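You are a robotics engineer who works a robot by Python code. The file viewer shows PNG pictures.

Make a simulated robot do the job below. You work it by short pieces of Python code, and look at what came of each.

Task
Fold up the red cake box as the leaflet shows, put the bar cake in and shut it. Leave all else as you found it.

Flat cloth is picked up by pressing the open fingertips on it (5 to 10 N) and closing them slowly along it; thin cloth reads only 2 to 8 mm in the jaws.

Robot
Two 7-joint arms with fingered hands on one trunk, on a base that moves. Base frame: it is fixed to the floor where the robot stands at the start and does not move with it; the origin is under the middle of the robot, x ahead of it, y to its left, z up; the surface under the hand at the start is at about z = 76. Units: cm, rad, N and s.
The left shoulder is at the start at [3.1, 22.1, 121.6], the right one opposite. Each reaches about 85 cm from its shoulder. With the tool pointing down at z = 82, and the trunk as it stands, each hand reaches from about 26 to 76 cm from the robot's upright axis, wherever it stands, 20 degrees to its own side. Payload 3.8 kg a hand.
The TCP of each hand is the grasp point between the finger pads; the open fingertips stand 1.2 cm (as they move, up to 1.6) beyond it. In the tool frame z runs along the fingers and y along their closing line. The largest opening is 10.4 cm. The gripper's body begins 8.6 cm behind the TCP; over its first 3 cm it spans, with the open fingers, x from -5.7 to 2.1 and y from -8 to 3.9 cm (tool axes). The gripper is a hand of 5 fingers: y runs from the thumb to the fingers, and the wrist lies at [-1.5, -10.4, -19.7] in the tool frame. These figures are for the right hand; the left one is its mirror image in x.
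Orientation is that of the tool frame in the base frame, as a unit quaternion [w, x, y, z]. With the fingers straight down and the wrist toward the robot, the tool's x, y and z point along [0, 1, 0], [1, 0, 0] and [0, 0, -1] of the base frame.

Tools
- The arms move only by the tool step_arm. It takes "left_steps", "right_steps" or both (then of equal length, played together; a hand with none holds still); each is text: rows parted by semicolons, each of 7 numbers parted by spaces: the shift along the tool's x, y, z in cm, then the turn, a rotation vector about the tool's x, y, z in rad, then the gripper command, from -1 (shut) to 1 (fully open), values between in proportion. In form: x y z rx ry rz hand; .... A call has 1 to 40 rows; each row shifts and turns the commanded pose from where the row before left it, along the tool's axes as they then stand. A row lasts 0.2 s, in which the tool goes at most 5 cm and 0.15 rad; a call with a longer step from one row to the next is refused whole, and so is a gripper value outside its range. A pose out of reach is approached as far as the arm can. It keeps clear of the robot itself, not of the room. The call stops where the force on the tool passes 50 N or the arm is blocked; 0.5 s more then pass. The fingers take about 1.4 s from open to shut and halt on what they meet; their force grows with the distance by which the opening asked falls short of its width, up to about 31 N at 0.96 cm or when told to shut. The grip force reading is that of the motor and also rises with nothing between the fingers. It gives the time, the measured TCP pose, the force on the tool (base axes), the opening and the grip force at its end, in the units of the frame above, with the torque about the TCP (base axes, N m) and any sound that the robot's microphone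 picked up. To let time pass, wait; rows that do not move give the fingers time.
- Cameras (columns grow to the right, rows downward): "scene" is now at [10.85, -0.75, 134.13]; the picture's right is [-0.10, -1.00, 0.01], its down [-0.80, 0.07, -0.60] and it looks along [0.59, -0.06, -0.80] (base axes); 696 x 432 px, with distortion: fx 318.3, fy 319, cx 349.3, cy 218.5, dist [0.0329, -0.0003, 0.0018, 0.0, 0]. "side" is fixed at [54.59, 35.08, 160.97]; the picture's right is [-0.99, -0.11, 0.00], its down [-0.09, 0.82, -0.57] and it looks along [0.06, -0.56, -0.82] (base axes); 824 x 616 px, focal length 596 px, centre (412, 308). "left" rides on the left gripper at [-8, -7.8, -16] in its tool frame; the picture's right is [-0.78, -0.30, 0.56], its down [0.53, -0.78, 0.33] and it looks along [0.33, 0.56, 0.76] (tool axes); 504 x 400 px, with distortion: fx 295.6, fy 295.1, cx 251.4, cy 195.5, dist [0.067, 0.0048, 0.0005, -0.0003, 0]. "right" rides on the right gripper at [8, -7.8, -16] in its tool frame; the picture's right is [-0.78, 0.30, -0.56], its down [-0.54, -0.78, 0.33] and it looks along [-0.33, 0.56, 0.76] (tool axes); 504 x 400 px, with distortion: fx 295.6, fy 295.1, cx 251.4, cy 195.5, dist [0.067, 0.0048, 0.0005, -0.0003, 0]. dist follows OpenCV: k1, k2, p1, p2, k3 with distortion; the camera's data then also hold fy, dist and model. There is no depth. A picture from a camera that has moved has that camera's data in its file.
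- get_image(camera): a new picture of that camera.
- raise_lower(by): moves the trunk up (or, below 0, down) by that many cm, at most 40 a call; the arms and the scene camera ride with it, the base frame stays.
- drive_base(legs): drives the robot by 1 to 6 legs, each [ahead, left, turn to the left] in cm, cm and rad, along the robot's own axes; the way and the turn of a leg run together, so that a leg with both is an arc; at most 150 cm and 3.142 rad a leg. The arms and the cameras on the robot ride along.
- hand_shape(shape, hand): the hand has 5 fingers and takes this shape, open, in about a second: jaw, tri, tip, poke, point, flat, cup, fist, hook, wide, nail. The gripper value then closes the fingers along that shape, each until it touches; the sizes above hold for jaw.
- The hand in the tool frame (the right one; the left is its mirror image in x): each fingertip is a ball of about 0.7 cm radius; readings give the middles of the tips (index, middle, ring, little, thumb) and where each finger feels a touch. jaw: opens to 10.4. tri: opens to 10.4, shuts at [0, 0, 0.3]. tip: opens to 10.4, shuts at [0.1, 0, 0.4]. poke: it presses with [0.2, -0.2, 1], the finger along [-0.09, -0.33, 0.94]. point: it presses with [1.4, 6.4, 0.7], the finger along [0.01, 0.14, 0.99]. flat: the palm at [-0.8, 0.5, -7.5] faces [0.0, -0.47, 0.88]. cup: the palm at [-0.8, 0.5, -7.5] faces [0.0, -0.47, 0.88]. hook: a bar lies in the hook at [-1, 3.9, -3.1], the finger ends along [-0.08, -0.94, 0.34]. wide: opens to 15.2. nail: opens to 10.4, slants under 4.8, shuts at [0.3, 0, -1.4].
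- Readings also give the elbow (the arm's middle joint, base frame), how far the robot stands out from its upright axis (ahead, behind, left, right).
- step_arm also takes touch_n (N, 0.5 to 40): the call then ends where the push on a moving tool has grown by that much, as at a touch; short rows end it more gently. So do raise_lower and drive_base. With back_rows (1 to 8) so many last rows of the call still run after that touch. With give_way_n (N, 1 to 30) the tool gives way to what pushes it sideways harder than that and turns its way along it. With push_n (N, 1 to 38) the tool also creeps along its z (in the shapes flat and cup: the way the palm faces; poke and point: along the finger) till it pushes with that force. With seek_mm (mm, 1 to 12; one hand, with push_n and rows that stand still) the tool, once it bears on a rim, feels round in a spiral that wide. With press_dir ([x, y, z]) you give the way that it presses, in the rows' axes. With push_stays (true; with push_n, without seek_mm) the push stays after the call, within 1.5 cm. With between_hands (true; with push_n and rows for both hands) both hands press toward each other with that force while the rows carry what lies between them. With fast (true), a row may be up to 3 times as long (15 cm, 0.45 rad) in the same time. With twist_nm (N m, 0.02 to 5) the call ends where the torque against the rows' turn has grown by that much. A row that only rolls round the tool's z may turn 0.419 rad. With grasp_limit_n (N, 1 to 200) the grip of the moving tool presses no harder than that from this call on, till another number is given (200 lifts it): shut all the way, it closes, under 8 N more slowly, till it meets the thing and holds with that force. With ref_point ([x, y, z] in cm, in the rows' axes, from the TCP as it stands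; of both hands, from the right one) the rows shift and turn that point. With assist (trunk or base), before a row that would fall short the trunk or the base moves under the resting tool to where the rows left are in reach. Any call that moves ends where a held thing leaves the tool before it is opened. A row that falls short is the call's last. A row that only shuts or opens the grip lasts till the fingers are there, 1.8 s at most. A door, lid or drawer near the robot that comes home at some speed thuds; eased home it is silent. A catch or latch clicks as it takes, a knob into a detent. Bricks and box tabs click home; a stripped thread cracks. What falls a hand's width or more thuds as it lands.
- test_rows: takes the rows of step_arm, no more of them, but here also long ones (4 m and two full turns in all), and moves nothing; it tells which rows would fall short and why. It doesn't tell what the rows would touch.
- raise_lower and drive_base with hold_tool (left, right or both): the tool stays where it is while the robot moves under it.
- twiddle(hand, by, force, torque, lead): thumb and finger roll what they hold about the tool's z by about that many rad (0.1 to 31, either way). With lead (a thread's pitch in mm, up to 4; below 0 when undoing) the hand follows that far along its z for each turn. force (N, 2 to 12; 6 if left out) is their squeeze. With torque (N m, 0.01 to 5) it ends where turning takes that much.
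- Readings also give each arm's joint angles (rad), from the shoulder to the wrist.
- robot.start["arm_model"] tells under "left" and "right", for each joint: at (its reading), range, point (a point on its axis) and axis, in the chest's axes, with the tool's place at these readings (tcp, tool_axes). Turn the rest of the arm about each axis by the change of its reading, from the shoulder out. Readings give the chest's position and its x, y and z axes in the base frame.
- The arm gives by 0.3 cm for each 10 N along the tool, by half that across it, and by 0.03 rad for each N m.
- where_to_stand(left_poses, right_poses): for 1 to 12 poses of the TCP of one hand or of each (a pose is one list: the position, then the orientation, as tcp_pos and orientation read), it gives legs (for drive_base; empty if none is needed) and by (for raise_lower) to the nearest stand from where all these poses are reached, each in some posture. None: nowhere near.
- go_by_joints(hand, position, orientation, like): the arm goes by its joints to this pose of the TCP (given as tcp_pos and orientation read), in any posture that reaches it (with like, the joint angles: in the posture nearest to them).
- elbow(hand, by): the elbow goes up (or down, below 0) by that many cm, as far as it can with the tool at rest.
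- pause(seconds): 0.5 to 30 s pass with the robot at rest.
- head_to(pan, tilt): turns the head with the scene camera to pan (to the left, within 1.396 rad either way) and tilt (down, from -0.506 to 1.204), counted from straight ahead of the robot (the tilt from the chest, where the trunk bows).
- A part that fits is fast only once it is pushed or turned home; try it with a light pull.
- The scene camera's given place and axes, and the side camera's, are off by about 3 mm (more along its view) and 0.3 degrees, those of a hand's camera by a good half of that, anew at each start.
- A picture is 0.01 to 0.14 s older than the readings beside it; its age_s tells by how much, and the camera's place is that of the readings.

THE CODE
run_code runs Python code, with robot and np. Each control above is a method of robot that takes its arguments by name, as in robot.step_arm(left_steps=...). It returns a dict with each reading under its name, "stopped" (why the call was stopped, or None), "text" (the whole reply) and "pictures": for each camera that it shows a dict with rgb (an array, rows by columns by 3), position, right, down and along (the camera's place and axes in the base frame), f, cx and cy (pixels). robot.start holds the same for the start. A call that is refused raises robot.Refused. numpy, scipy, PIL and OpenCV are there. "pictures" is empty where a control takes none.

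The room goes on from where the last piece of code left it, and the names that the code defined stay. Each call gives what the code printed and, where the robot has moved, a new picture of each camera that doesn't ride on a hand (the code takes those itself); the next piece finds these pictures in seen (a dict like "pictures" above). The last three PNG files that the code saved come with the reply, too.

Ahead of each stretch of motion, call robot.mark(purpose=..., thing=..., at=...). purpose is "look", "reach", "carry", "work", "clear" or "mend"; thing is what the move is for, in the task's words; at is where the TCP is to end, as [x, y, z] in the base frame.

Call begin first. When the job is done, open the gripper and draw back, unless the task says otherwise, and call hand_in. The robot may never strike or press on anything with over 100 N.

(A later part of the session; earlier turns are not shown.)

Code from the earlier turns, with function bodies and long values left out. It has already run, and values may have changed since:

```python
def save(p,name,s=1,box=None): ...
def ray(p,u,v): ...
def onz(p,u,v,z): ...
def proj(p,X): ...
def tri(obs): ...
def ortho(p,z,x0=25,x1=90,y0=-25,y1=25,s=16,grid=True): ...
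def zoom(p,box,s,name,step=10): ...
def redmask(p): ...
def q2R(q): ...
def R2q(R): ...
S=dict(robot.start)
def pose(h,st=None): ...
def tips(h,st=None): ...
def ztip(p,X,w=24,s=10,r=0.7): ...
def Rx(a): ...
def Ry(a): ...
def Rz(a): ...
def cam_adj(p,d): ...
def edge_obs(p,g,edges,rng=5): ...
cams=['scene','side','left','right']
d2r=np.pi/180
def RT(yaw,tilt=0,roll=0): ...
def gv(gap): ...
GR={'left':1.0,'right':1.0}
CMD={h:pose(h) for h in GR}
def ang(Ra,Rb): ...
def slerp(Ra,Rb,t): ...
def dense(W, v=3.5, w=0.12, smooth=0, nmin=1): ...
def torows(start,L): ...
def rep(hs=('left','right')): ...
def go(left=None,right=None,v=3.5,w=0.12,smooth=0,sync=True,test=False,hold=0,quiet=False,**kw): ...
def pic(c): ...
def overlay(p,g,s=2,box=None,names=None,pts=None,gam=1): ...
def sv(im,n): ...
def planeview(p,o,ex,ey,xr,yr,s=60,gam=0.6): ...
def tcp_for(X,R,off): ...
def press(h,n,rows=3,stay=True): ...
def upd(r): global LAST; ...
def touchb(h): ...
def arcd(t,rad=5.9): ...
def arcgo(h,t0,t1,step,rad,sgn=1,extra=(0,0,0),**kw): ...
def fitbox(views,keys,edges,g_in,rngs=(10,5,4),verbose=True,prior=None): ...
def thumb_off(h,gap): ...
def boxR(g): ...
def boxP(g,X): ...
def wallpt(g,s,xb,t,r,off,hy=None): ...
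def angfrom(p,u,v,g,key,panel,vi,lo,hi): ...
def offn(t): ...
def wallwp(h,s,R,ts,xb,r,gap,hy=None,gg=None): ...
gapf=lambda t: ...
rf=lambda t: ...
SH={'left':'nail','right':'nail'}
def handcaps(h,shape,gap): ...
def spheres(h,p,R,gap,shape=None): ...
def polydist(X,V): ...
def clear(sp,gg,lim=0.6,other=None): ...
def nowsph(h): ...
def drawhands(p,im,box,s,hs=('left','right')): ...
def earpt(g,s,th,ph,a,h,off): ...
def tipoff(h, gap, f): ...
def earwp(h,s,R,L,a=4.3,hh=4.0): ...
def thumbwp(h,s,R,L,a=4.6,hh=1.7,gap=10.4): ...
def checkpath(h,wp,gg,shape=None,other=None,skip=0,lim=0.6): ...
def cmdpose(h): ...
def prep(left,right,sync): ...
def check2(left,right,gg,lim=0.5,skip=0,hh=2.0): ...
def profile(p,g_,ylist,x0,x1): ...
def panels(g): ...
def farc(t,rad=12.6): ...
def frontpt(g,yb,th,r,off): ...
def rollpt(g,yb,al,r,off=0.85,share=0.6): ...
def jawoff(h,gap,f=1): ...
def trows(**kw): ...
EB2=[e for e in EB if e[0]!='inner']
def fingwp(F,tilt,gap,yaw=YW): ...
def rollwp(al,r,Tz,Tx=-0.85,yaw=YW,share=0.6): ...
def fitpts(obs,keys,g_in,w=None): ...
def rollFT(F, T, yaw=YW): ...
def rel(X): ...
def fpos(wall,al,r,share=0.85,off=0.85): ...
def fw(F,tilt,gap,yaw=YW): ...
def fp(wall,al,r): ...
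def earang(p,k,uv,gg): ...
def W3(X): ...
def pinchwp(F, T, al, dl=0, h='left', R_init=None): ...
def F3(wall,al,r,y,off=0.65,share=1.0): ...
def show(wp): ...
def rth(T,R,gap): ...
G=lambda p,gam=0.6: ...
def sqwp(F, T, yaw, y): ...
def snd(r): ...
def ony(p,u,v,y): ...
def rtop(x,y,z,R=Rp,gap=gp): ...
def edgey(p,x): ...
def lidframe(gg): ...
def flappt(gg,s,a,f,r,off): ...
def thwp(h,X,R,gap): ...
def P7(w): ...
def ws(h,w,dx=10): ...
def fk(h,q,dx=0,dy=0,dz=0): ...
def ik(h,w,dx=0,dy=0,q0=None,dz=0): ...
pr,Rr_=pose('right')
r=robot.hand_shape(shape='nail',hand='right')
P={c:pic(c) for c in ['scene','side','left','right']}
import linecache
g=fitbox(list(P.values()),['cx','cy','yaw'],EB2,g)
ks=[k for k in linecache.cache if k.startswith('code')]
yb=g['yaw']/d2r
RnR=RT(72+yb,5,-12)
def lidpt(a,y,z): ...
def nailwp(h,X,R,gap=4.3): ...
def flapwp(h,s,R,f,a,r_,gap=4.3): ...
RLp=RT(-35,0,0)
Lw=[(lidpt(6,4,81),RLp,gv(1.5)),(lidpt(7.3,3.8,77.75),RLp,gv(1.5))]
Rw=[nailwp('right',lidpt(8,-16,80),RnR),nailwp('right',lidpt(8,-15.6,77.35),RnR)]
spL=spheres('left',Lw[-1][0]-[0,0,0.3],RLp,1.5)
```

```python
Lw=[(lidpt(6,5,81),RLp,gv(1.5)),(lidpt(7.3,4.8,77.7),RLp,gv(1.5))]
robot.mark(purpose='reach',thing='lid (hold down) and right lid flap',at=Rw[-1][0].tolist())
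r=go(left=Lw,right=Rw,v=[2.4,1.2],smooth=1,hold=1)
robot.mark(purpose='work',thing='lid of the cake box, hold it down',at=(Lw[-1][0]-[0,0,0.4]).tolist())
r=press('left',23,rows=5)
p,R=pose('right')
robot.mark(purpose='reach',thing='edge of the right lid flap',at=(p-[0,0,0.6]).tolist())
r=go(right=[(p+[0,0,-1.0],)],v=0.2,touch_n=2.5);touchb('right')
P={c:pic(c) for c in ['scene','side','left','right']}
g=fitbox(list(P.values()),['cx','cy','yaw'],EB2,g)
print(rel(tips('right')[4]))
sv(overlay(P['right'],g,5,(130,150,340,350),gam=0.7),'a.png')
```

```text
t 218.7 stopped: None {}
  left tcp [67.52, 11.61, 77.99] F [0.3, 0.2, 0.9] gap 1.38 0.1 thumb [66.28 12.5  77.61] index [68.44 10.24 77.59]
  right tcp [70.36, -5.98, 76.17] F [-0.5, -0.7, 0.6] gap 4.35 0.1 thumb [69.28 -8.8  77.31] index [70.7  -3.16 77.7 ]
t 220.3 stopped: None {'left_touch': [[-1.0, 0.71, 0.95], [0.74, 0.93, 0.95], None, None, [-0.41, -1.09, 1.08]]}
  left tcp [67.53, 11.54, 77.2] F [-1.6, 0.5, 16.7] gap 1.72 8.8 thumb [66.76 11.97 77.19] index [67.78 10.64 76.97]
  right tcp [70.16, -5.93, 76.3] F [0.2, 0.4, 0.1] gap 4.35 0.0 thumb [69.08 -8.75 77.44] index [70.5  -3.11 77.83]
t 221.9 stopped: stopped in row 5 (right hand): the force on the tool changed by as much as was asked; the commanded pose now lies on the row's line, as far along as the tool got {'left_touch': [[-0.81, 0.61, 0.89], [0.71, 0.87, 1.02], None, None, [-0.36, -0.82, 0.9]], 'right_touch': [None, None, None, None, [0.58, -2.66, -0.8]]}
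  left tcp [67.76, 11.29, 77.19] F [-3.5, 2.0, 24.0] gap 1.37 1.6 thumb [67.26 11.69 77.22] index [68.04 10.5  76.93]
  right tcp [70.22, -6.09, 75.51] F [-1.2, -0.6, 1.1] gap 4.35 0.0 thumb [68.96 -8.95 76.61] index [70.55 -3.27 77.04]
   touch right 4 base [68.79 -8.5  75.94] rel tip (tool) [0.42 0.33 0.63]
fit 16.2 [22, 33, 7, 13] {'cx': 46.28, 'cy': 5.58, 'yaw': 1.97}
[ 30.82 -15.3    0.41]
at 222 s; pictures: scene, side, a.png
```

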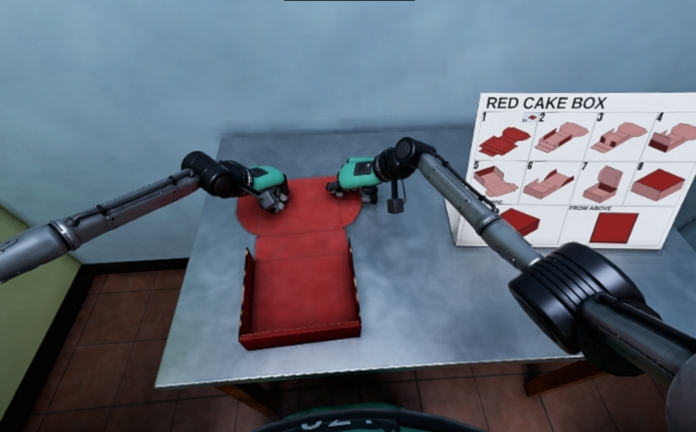

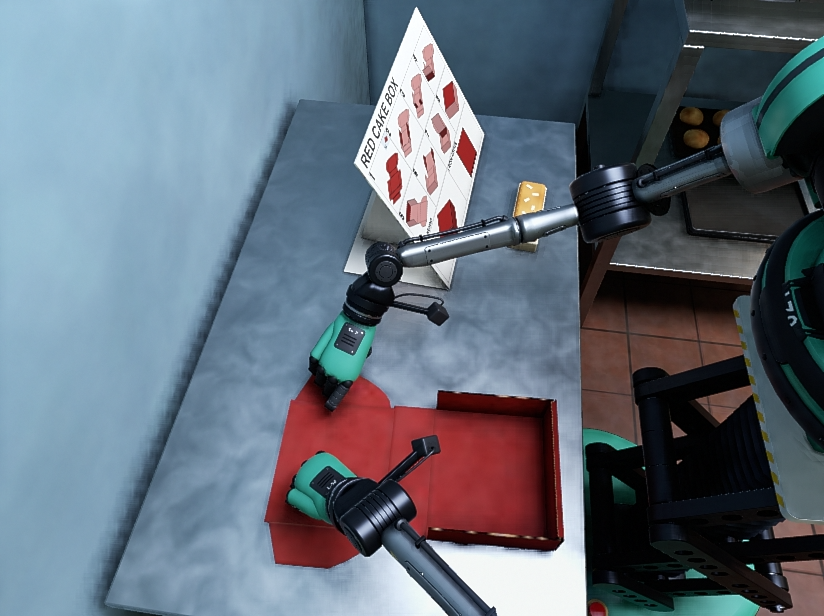

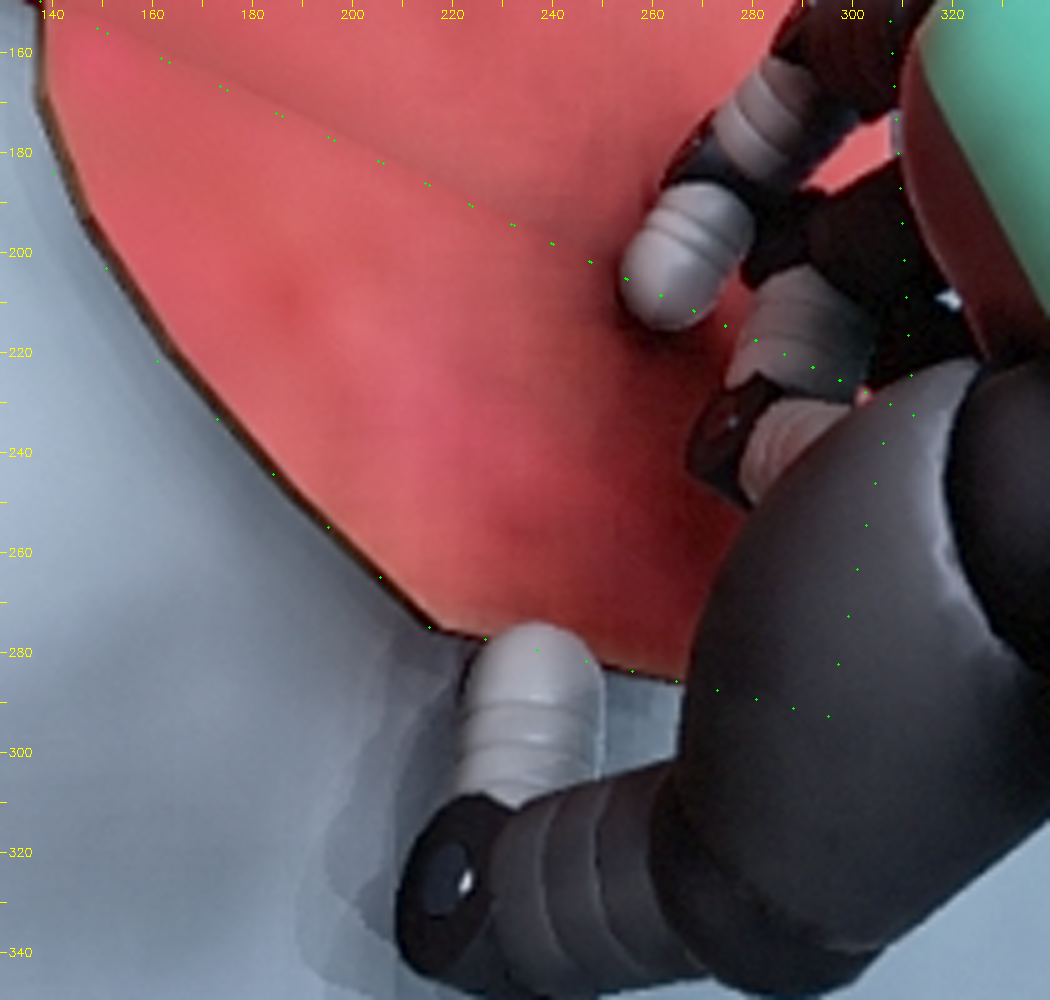

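```python
robot.mark(purpose='work',thing='right lid flap: nail under its edge',at=(pose('right')[0]+[0,0.9,0]).tolist())
p,R=pose('right');dy=(-14.43-0.66+0.72)-rel(tips('right')[4])[1];print(dy)
r=go(right=[(p+boxR(g)@[0.15,dy,0],)],v=0.25,push_n=3.5,hold=3);touchb('right');print(rel(tips('right')[4]),S['right_fingertips'][4])
if S['right_ft_force'][1]<-9:
    robot.mark(purpose='work',thing='right lid flap: fold up',at=(pose('right')[0]+[0,2.2,4.2]).tolist())
    p,R=pose('right')
    r=go(right=[(p+boxR(g)@(arcd(t,5.05)*[1,-1,1])+[0,-0.03*t/8,0.1*t/8],) for t in (2,4,6,9,12,16)],hold=1);touchb('right');print(rel(tips('right')[4]),S['right_fingertips'][4])
sv(overlay(pic('right'),g,3,(100,100,400,380),gam=0.7),'a.png')
```

```text
0.9300000000000015
t 223.8 stopped: None {'left_touch': [[-0.87, 0.7, 0.96], [0.7, 0.85, 1.01], None, None, [-0.31, -0.97, 0.99]], 'right_touch': [None, None, None, None, [0.55, -2.62, -0.71]]}
  left tcp [67.87, 11.34, 77.37] F [-1.3, 4.6, 24.0] gap 1.33 0.8 thumb [67.33 11.74 77.27] index [68.15 10.55 77.11]
  right tcp [70.39, -5.87, 75.62] F [-0.9, -14.2, 1.2] gap 4.3 0.1 thumb [69.26 -8.72 76.72] index [70.73 -3.04 77.14]
   touch right 4 base [69.02 -8.25 75.99] rel tip (tool) [0.51 0.33 0.67]
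[ 31.13 -15.08   0.52] [0.04, -2.95, -1.38]
t 225.6 stopped: None {'left_touch': [[-0.91, 0.78, 0.99], [0.7, 0.92, 1.08], None, None, [-0.2, -1.08, 1.01]], 'right_touch': [None, None, None, None, [0.65, -2.22, -0.9]]}
  left tcp [67.91, 11.38, 77.4] F [-0.6, 3.7, 23.3] gap 1.33 0.0 thumb [67.35 11.88 77.3 ] index [68.26 10.47 77.18]
  right tcp [70.42, -5.8, 77.1] F [2.1, -12.2, 0.1] gap 4.3 0.0 thumb [69.18 -8.57 78.45] index [70.76 -2.97 78.62]
   touch right 4 base [69.02 -7.77 77.66] rel tip (tool) [0.53 0.66 0.75]
[ 31.05 -14.93   2.25] [0.12, -2.88, -1.65]
at 226 s; pictures: scene, side, a.png
```

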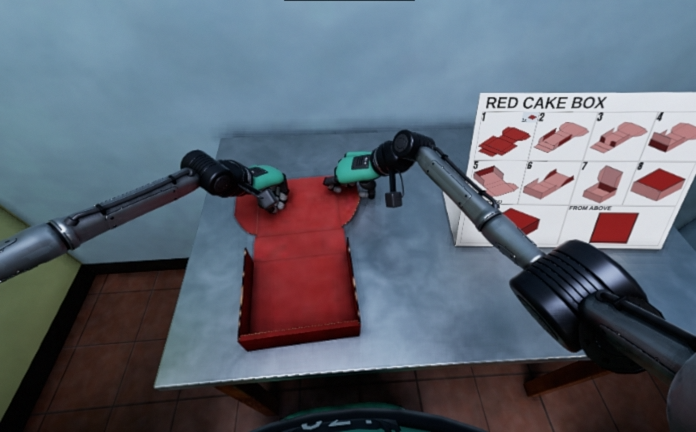

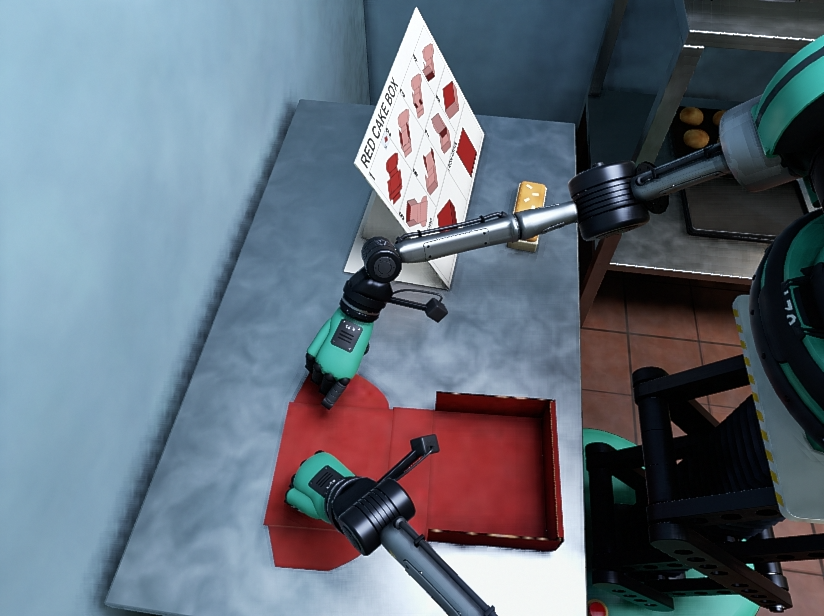

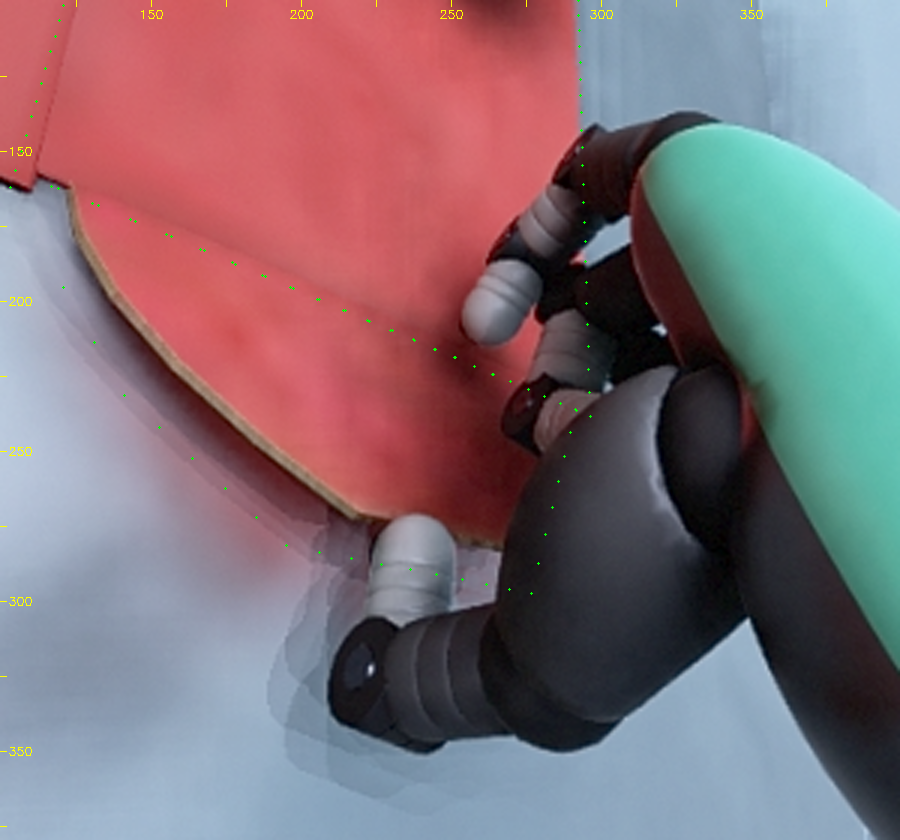

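```python
p,R=pose('right')
ts=np.linspace(16,96,19)[1:]
wp=[(p+boxR(g)@((arcd(t,4.4)-arcd(16,4.4))*[1,-1,1]),R,gv(4.3)) for t in ts]
print(trows(right=wp));check2(None,wp[-2:],g,lim=-9,hh=3)
robot.mark(purpose='work',thing='right lid flap: fold up',at=wp[-1][0].tolist())
r=go(right=wp,hold=1);touchb('right');print(rel(tips('right')[4]),S['right_fingertips'][4])
P={c:pic(c) for c in ['scene','side','left','right']}
g2=dict(g);g2['fR']=92*d2r
sv(overlay(P['right'],g2,3,(100,100,400,380),gam=0.7),'a.png');sv(overlay(P['scene'],g2,5,(220,140,420,290),gam=0.7),'b.png')
```

```text
18 rows: every row is in reach
  row 4 right [70.3 -1.1 80.3] {'HH index-index': 2.8}
t 230.3 stopped: None {'left_touch': [[-0.94, 0.79, 1.1], [0.63, 0.9, 1.13], None, None, [-0.15, -1.02, 0.99]]}
  left tcp [67.9, 11.39, 77.4] F [-1.4, 3.4, 22.8] gap 1.33 0.4 thumb [67.34 11.89 77.3 ] index [68.19 10.43 77.21]
  right tcp [70.4, -0.43, 80.39] F [0.4, 0.0, 0.1] gap 4.34 0.1 thumb [69.32 -3.23 81.57] index [70.74  2.39 81.92]
[31.38 -9.6   5.37] [-0.02, -2.88, -1.45]
at 230 s; pictures: scene, side, a.png, b.png
```

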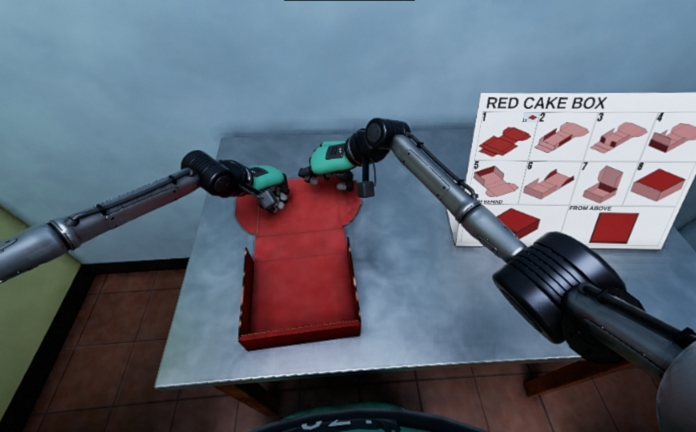

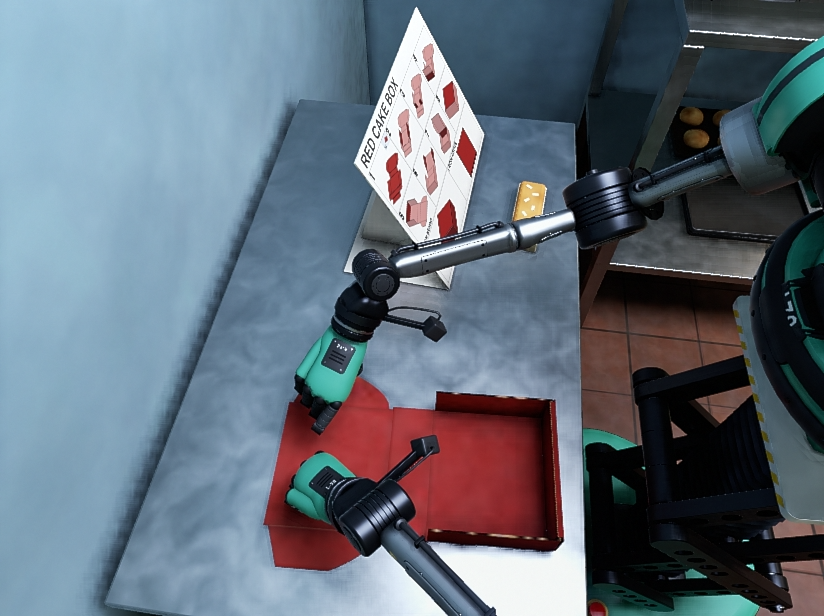

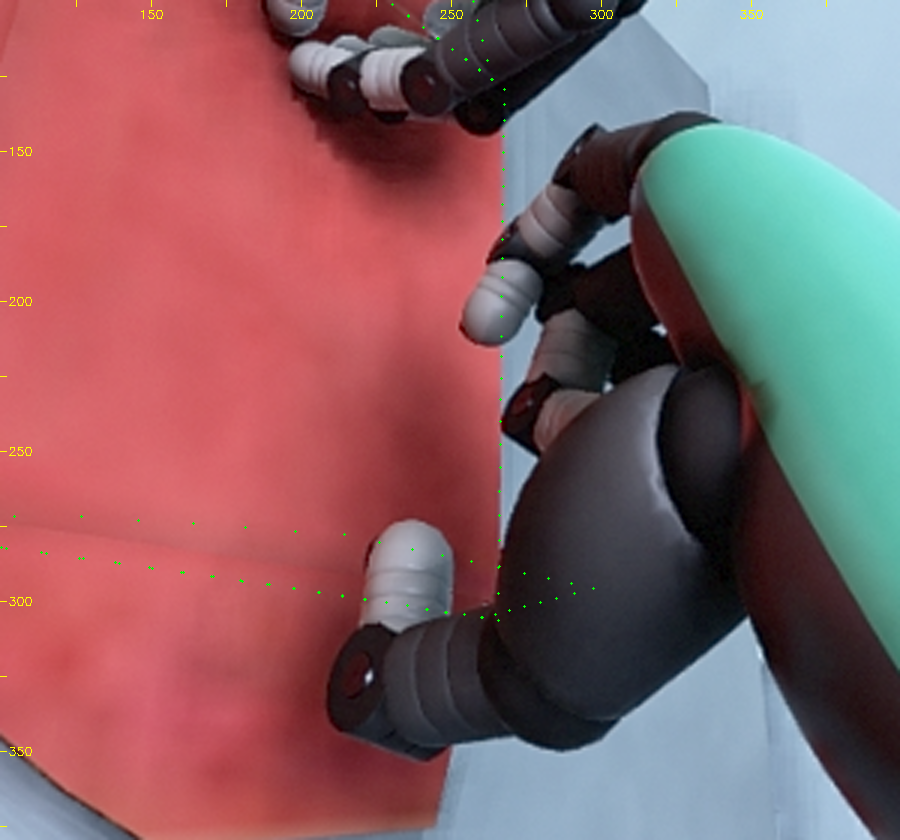

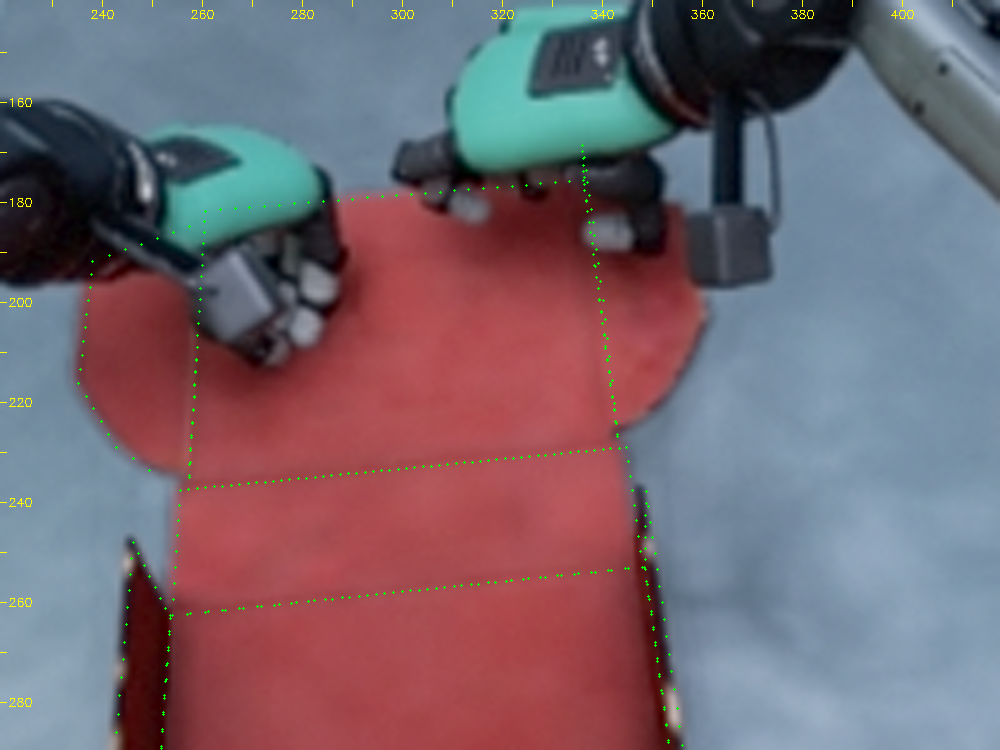

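```python
EL=[e for e in EB2 if e[0]!='flapR']
g=fitbox(list(P.values()),['cx','cy','yaw'],EL,g)
for f0 in (5,15,25):
    g2=dict(g);g2['fR']=f0*d2r
    g2=fitbox(list(P.values()),['fR'],[('flapR',k) for k in (1,2,3,4)],g2,rngs=(10,6,4))
g['fR']=g2['fR']
sv(overlay(P['right'],g,2,gam=0.7),'a.png');sv(overlay(P['left'],g,2,gam=0.7),'b.png')
```

```text
fit 18.0 [21, 30, 13, 15] {'cx': 46.34, 'cy': 5.8, 'yaw': 1.98}
fit 20.2 [5, 16, 6, 7] {'fR': -9.43}
fit 14.2 [16, 0, 0, 8] {'fR': 17.48}
fit 20.9 [16, 0, 0, 12] {'fR': 23.13}
at 230 s; pictures: a.png, b.png
```

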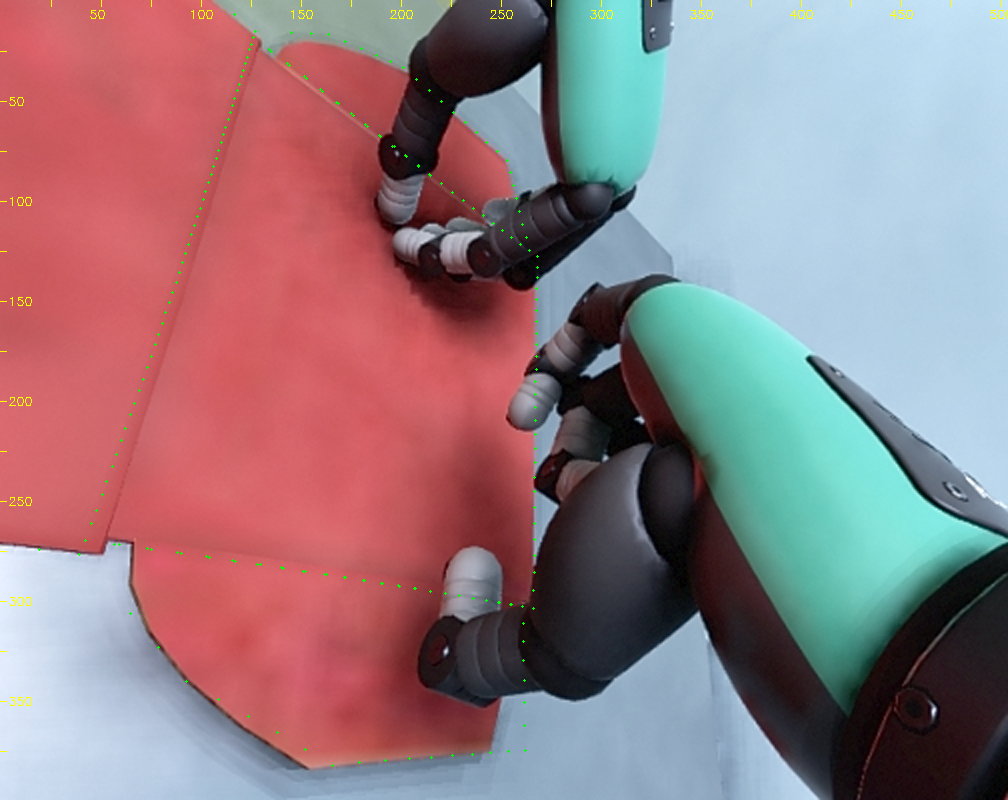

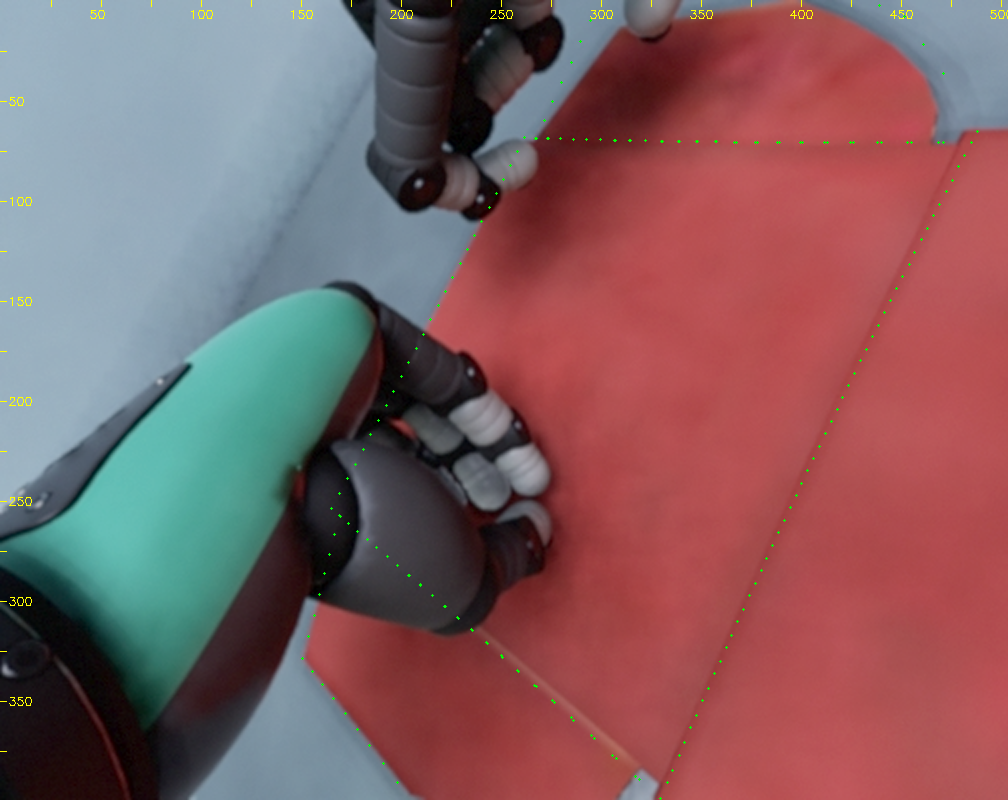

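```python
for a,b in [((152.5,384),(398,1.5)),((244.5,375.5),(311,13)),((65.5,269),(467,71)),((51,276),(481,64.5))]:
    X,e=tri([(P['right'],*a),(P['left'],*b)]);print(rel(X)-[23.25,0,0],np.round(e,1))
print([ (rel(onz(P['right'],152.5,384,z))-[23.25,0,0]).tolist() for z in (76.28,76.7,77.1)])
for f in (0,5,10,15):
    g2=dict(g);g2['fR']=f*d2r;V=panels(g2)['flapR'];print(f,proj(P['right'],V[3]).round(1),proj(P['right'],V[4]).round(1),proj(P['left'],V[4]).round(1))
```

```text
[  6.58 -14.27   0.36] [1.5 1.1]
[ 13.5  -14.2    0.52] [1.1 0.9]
[ 0.8  -9.17  0.24] [2.1 1.9]
[ 0.34 -9.57  0.21] [1.8 1.7]
[[6.850000000000001, -14.31, 0.08], [6.59, -14.26, 0.5], [6.34, -14.21, 0.9]]
0 [142.7 387.9] [240. 379.] [312.5  14.5]
5 [147.2 388.3] [244.6 379.3] [310.2  10.3]
10 [152.  387.8] [249.3 378.9] [307.6   6.4]
15 [156.9 386.3] [254.1 377.8] [304.8   2.9]
at 230 s; pictures: none, as the robot has not moved
```

```python
g['fR']=4*d2r
RnR=RT(72+g['yaw']/d2r,5,-12)
Rw=[nailwp('right',lidpt(8.3,-14.5,79.8),RnR),nailwp('right',lidpt(8.3,-15.8,78.3),RnR),nailwp('right',lidpt(8.3,-15.6,77.05),RnR)]
robot.mark(purpose='mend',thing='right lid flap: nail under its edge again',at=Rw[-1][0].tolist())
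r=go(right=Rw,v=[2,1.3,0.8],hold=1,quiet=True)
r=press('left',31,rows=3)
p,R=pose('right')
r=go(right=[(p+[0,0,-0.9],)],v=0.2,touch_n=2.5,quiet=True);touchb('right');print(rel(tips('right')[4]))
g=fitbox([pic(c) for c in cams],['cx','cy','yaw'],EL,g)
p,R=pose('right');dy=(-14.43-0.66+1.1)-rel(tips('right')[4])[1];print(dy)
r=go(right=[(p+boxR(g)@[0.15,dy,0],)],v=0.25,push_n=3.5,hold=2);touchb('right');print(rel(tips('right')[4]),S['right_fingertips'][4]);snd(r)
sv(overlay(pic('right'),g,5,(130,150,340,350),gam=0.7),'a.png')
```

```text
t 233.0 stopped: None {'left_touch': [[-0.96, 0.74, 1.03], [0.67, 0.86, 1.12], None, None, [-0.14, -1.01, 1.01]]}
  left tcp [67.91, 11.38, 77.4] F [-4.1, 4.5, 32.6] gap 1.34 0.4 thumb [67.35 11.88 77.3 ] index [68.2  10.42 77.21]
  right tcp [70.97, -6.17, 75.93] F [-0.4, 0.4, -0.1] gap 4.34 0.1 thumb [69.87 -8.98 77.08] index [71.34 -3.37 77.49]
   touch right 0 base [71.1  -3.55 76.4 ] rel tip (tool) [ 0.34 -0.3   0.75]
[ 31.65 -15.6    0.62]
fit 15.6 [22, 30, 13, 11] {'cx': 46.37, 'cy': 5.75, 'yaw': 2.12}
1.6099999999999994
t 236.6 stopped: None {'left_touch': [[-0.88, 0.74, 1.1], [0.74, 1.02, 1.08], None, None, [-0.22, -1.18, 0.93]], 'right_touch': [None, None, None, None, [0.26, -2.7, -0.91]]}
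  left tcp [67.89, 11.23, 77.37] F [-1.6, 5.3, 31.2] gap 1.33 1.1 thumb [67.23 11.84 77.27] index [68.27 10.33 77.14]
  right tcp [71.15, -5.46, 75.66] F [0.5, -14.5, 4.3] gap 4.47 0.1 thumb [69.92 -8.44 76.73] index [71.51 -2.65 77.2 ]
   touch right 4 base [69.97 -8.   76.26] rel tip (tool) [0.18 0.4  0.49]
[ 31.65 -15.05   0.53] [0.08, -3.1, -1.4]
['left_mean force: [-1.96, 5.4, 30.51]', 'right_mean force: [-0.13, -13.36, 4.55]']
at 237 s; pictures: scene, side, a.png
```

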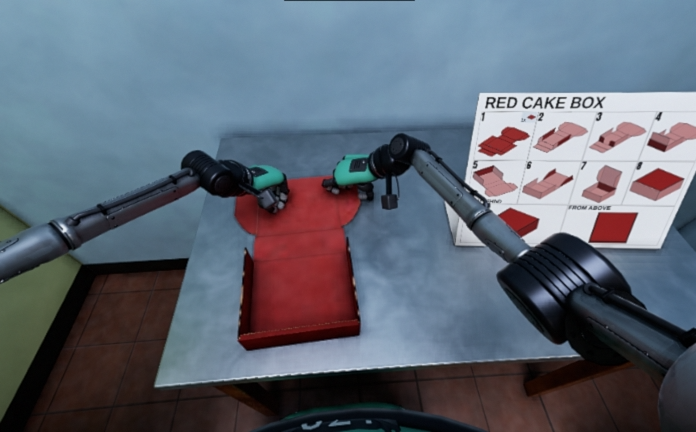

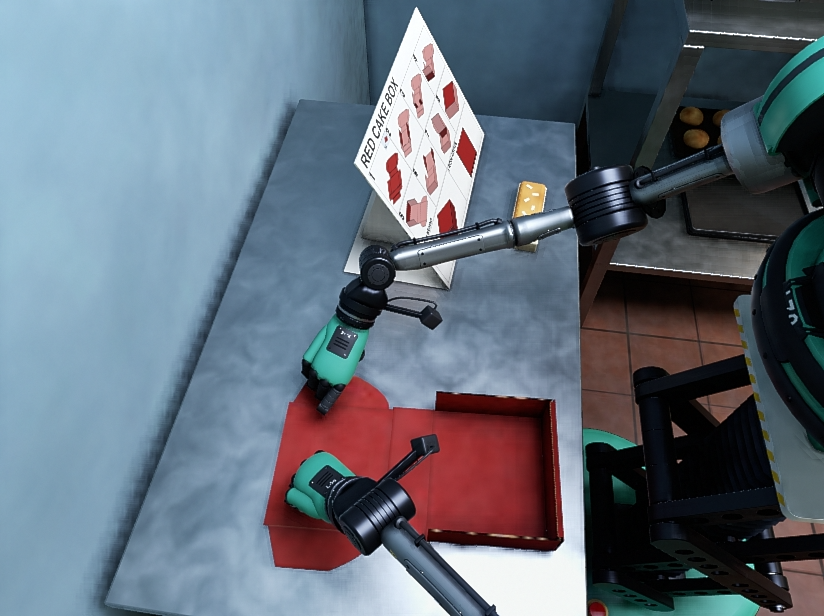

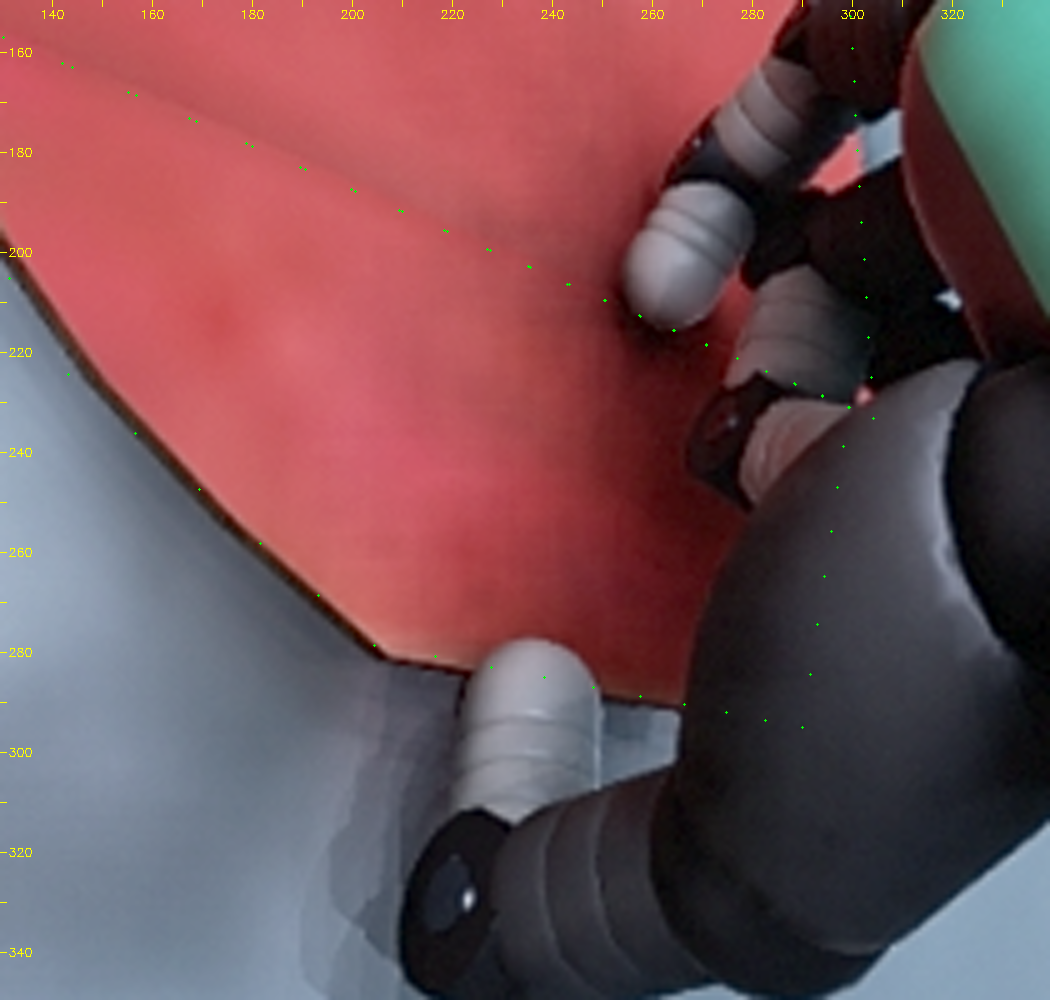

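```python
def liftarc(h,s,t0,t1,step,rad,extra=(0,0,0)):
    p,R=pose(h);ts=np.linspace(t0,t1,int(np.ceil((t1-t0)/step))+1)[1:]
    wp=[(p+boxR(g)@((arcd(t,rad)-arcd(t0,rad))*[1,s,1]+np.array(extra)*(t-t0)/(t1-t0)),) for t in ts]
    r=go(**{h:wp},quiet=True);F=np.array(S[h+'_ft_force']);a=t1*d2r
    Fr=s*F[1]*np.cos(a)+F[2]*np.sin(a);Ft=s*F[1]*np.sin(a)-F[2]*np.cos(a)
    print(t1,'F',F,'radial',round(Fr,1),'tang',round(Ft,1),'thumb',rel(tips(h)[4]),r['stopped']);touchb(h)
    return Fr
p,R=pose('right')
robot.mark(purpose='work',thing='right lid flap: fold up',at=(p+[0,2.3,4.2]).tolist())
r=go(right=[(p+boxR(g)@[0,0.3,0],)],v=0.15,quiet=True);print(S['right_ft_force'])
Fr=liftarc('right',-1,0,12,3,5.05,(0,0.05,0.1))
if Fr>8: Fr=liftarc('right',-1,12,32,4,4.8)
if Fr>8: Fr=liftarc('right',-1,32,57,4.2,4.6)
rep()
P={c:pic(c) for c in cams}
sv(overlay(P['right'],g,3,(100,100,400,380),gam=0.7),'a.png')
```

```text
[1.8, -18.3, 3.3]
12 F [  1.7 -19.3   2.1] radial 19.3 tang 2.0 thumb [ 31.74 -14.62   1.56] None
   touch right 4 base [70.17 -7.42 77.29] rel tip (tool) [0.09 0.57 0.52]
32 F [  0.1 -14.5   5.1] radial 15.0 tang 3.4 thumb [ 31.68 -13.85   3.52] None
   touch right 4 base [69.82 -6.55 79.26] rel tip (tool) [0.37 0.59 0.44]
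57 F [ 1.8 -6.2  3.8] radial 6.6 tang 3.1 thumb [ 31.66 -11.45   4.97] None
   touch right 4 base [69.77 -4.32 80.93] rel tip (tool) [0.22 0.47 0.25]
t 242.1 stopped: None {'left_touch': [[-0.85, 0.86, 1.09], [0.68, 0.93, 1.16], None, None, [-0.08, -1.22, 1.07]], 'right_touch': [None, None, None, None, [0.42, -2.24, -1.29]]}
  left tcp [67.9, 11.39, 77.28] F [-1.1, 4.7, 30.3] gap 1.37 0.3 thumb [67.21 12.27 77.1 ] index [68.32 10.4  77.06]
  right tcp [71.06, -2.26, 79.96] F [1.8, -6.2, 3.8] gap 4.35 0.0 thumb [69.79 -4.84 81.17] index [71.42  0.55 81.51]
at 242 s; pictures: scene, side, a.png
```

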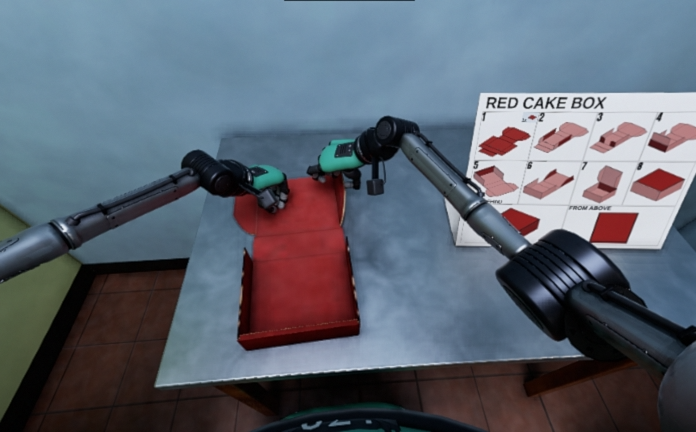

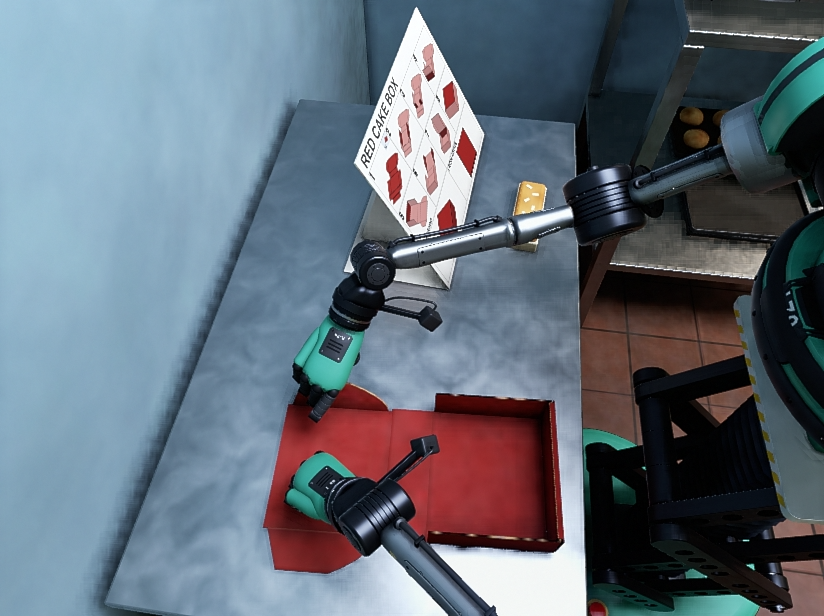

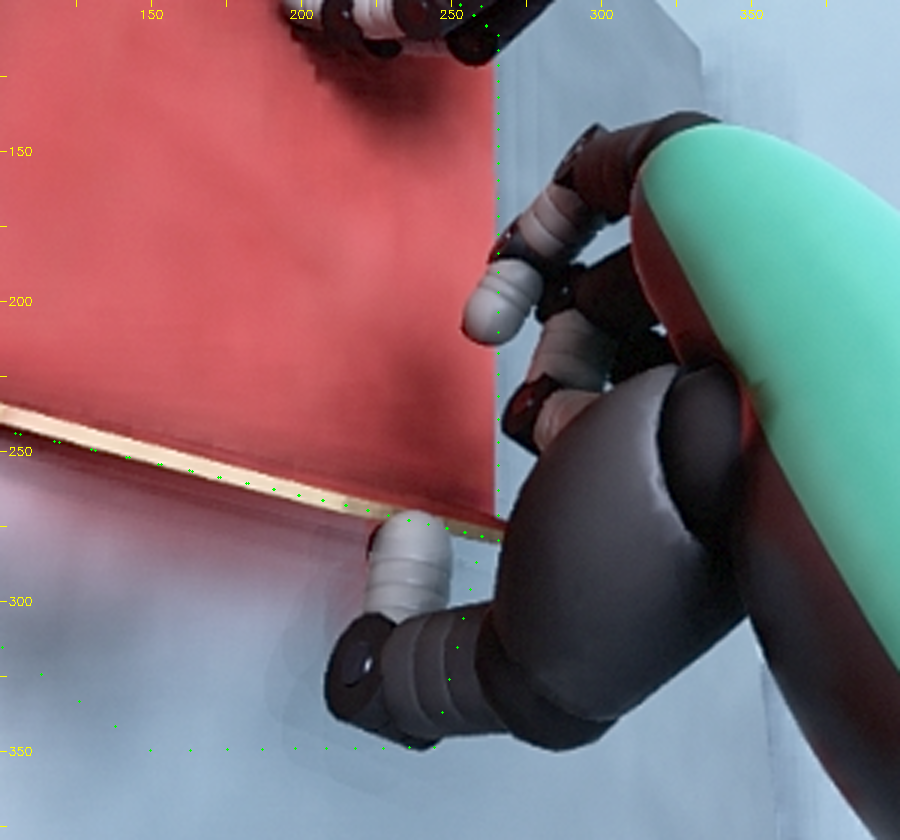

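```python
g=fitbox(list(P.values()),['cx','cy','yaw'],EL,g);print(rel(tips('right')[4]))
p,R=pose('right')
wp=[flapwp('right',-1,R,f,8.4,r_) for f,r_ in [(74,5.15),(83,4.85),(91,4.6)]]
print([rel(w_[0]+R@thumb_off('right',4.3)) for w_ in wp])
robot.mark(purpose='work',thing='right lid flap: fold up',at=wp[-1][0].tolist())
r=go(right=wp,v=0.5,hold=3);touchb('right');snd(r);print(rel(tips('right')[4]))
P={c:pic(c) for c in cams}
g['fR']=92*d2r
sv(overlay(P['right'],g,3,(100,100,400,380),gam=0.7),'a.png');sv(overlay(P['scene'],g,5,(220,140,420,290),gam=0.7),'b.png')
```

```text
fit 32.8 [21, 32, 11, 15] {'cx': 46.42, 'cy': 6.01, 'yaw': 2.37}
[ 31.55 -11.81   4.97]
[array([ 31.65, -11.53,   4.72]), array([ 31.65, -10.72,   4.71]), array([ 31.65, -10.06,   4.61])]
t 244.3 stopped: None {'left_touch': [[-0.86, 0.82, 1.08], [0.64, 1.01, 1.08], None, None, [-0.09, -1.25, 1.04]], 'right_touch': [None, None, None, None, [0.5, -2.38, -1.12]]}
  left tcp [67.9, 11.38, 77.28] F [-2.7, 4.9, 30.8] gap 1.37 0.3 thumb [67.21 12.26 77.1 ] index [68.32 10.39 77.06]
  right tcp [71.09, -0.31, 79.47] F [-1.0, -3.8, 0.1] gap 4.34 0.0 thumb [69.8  -3.15 80.61] index [71.46  2.5  81.03]
   touch right 4 base [69.71 -2.47 80.24] rel tip (tool) [0.35 0.59 0.36]
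['left_mean force: [-1.73, 4.32, 31.29]', 'right_mean force: [-0.78, -3.84, 0.78]']
[ 31.63 -10.12   4.41]
at 244 s; pictures: scene, side, a.png, b.png
```

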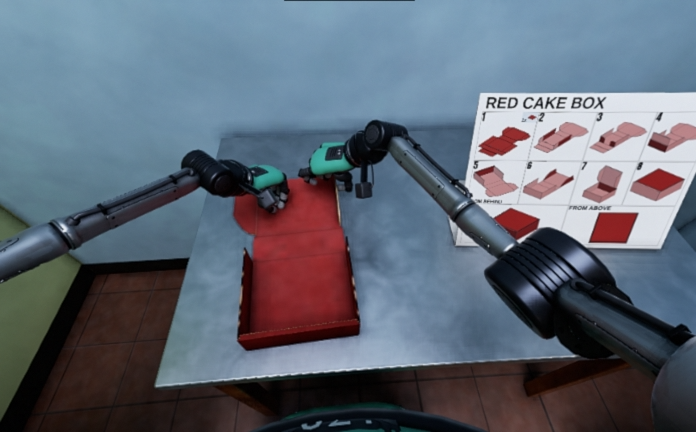

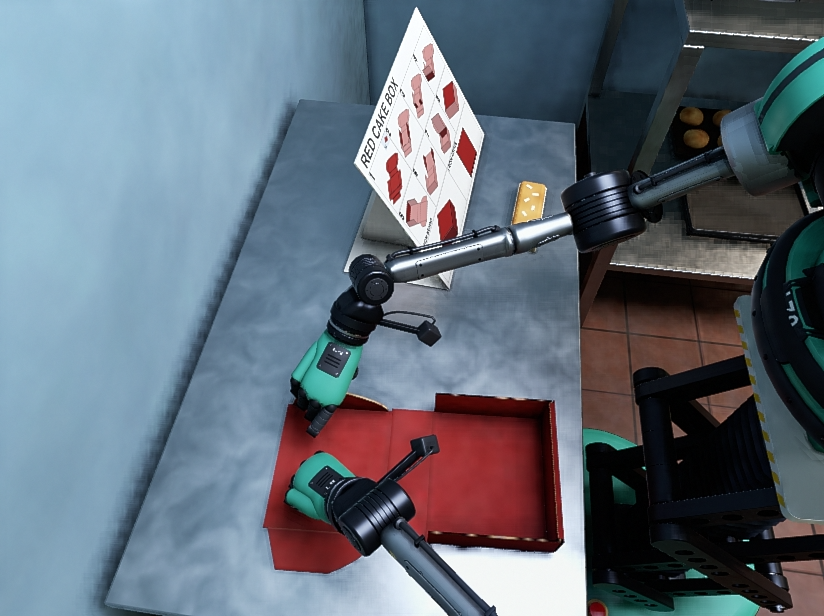

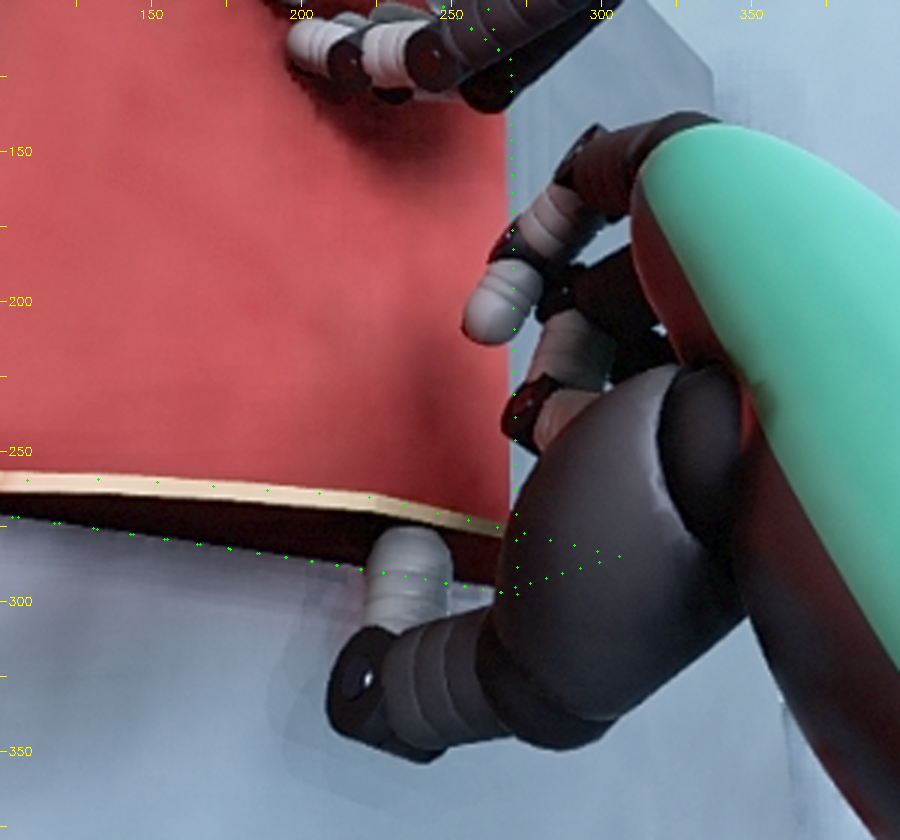

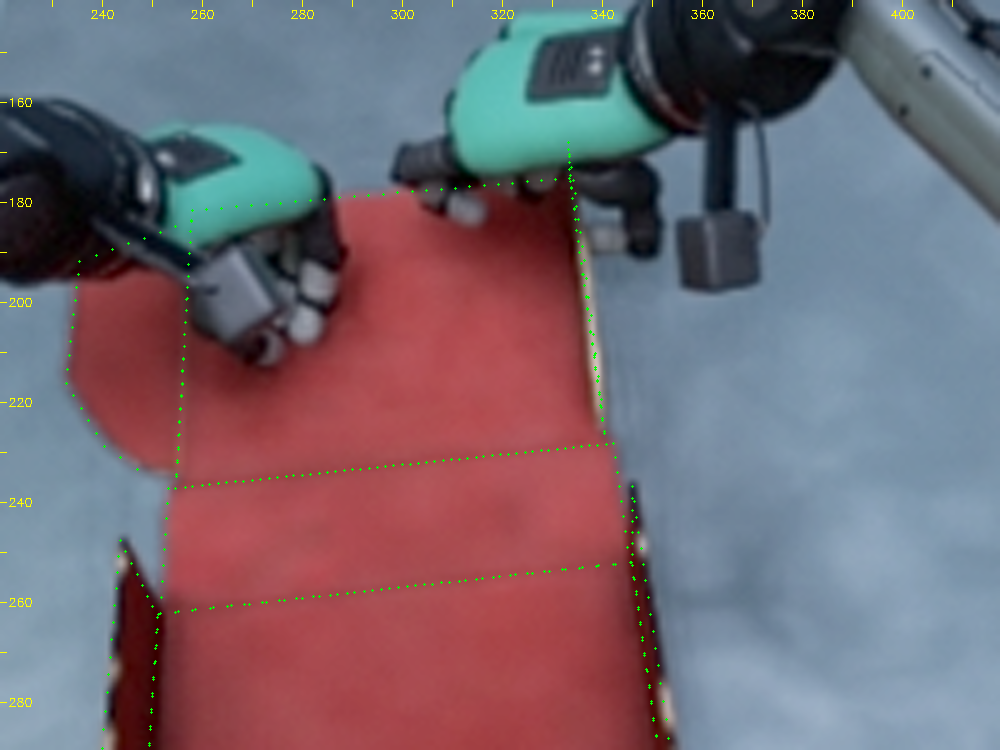

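```python
for s_ in (2,3,4):
    r=robot.pause(seconds=s_);upd(r);print(S['time_s'],S['right_mean force'],S['right_ft_force'],rel(tips('right')[4]))
```

```text
246.4 [-0.74, -3.52, 0.18] [-0.8, -3.5, 0.5] [ 31.65 -10.07   4.35]
249.4 [0.09, -3.02, 0.25] [0.3, -2.8, 0.5] [ 31.6  -10.1    4.36]
253.4 [0.27, -2.87, 0.11] [0.4, -3.2, 0.3] [ 31.6  -10.09   4.36]
at 253 s; pictures: scene, side
```

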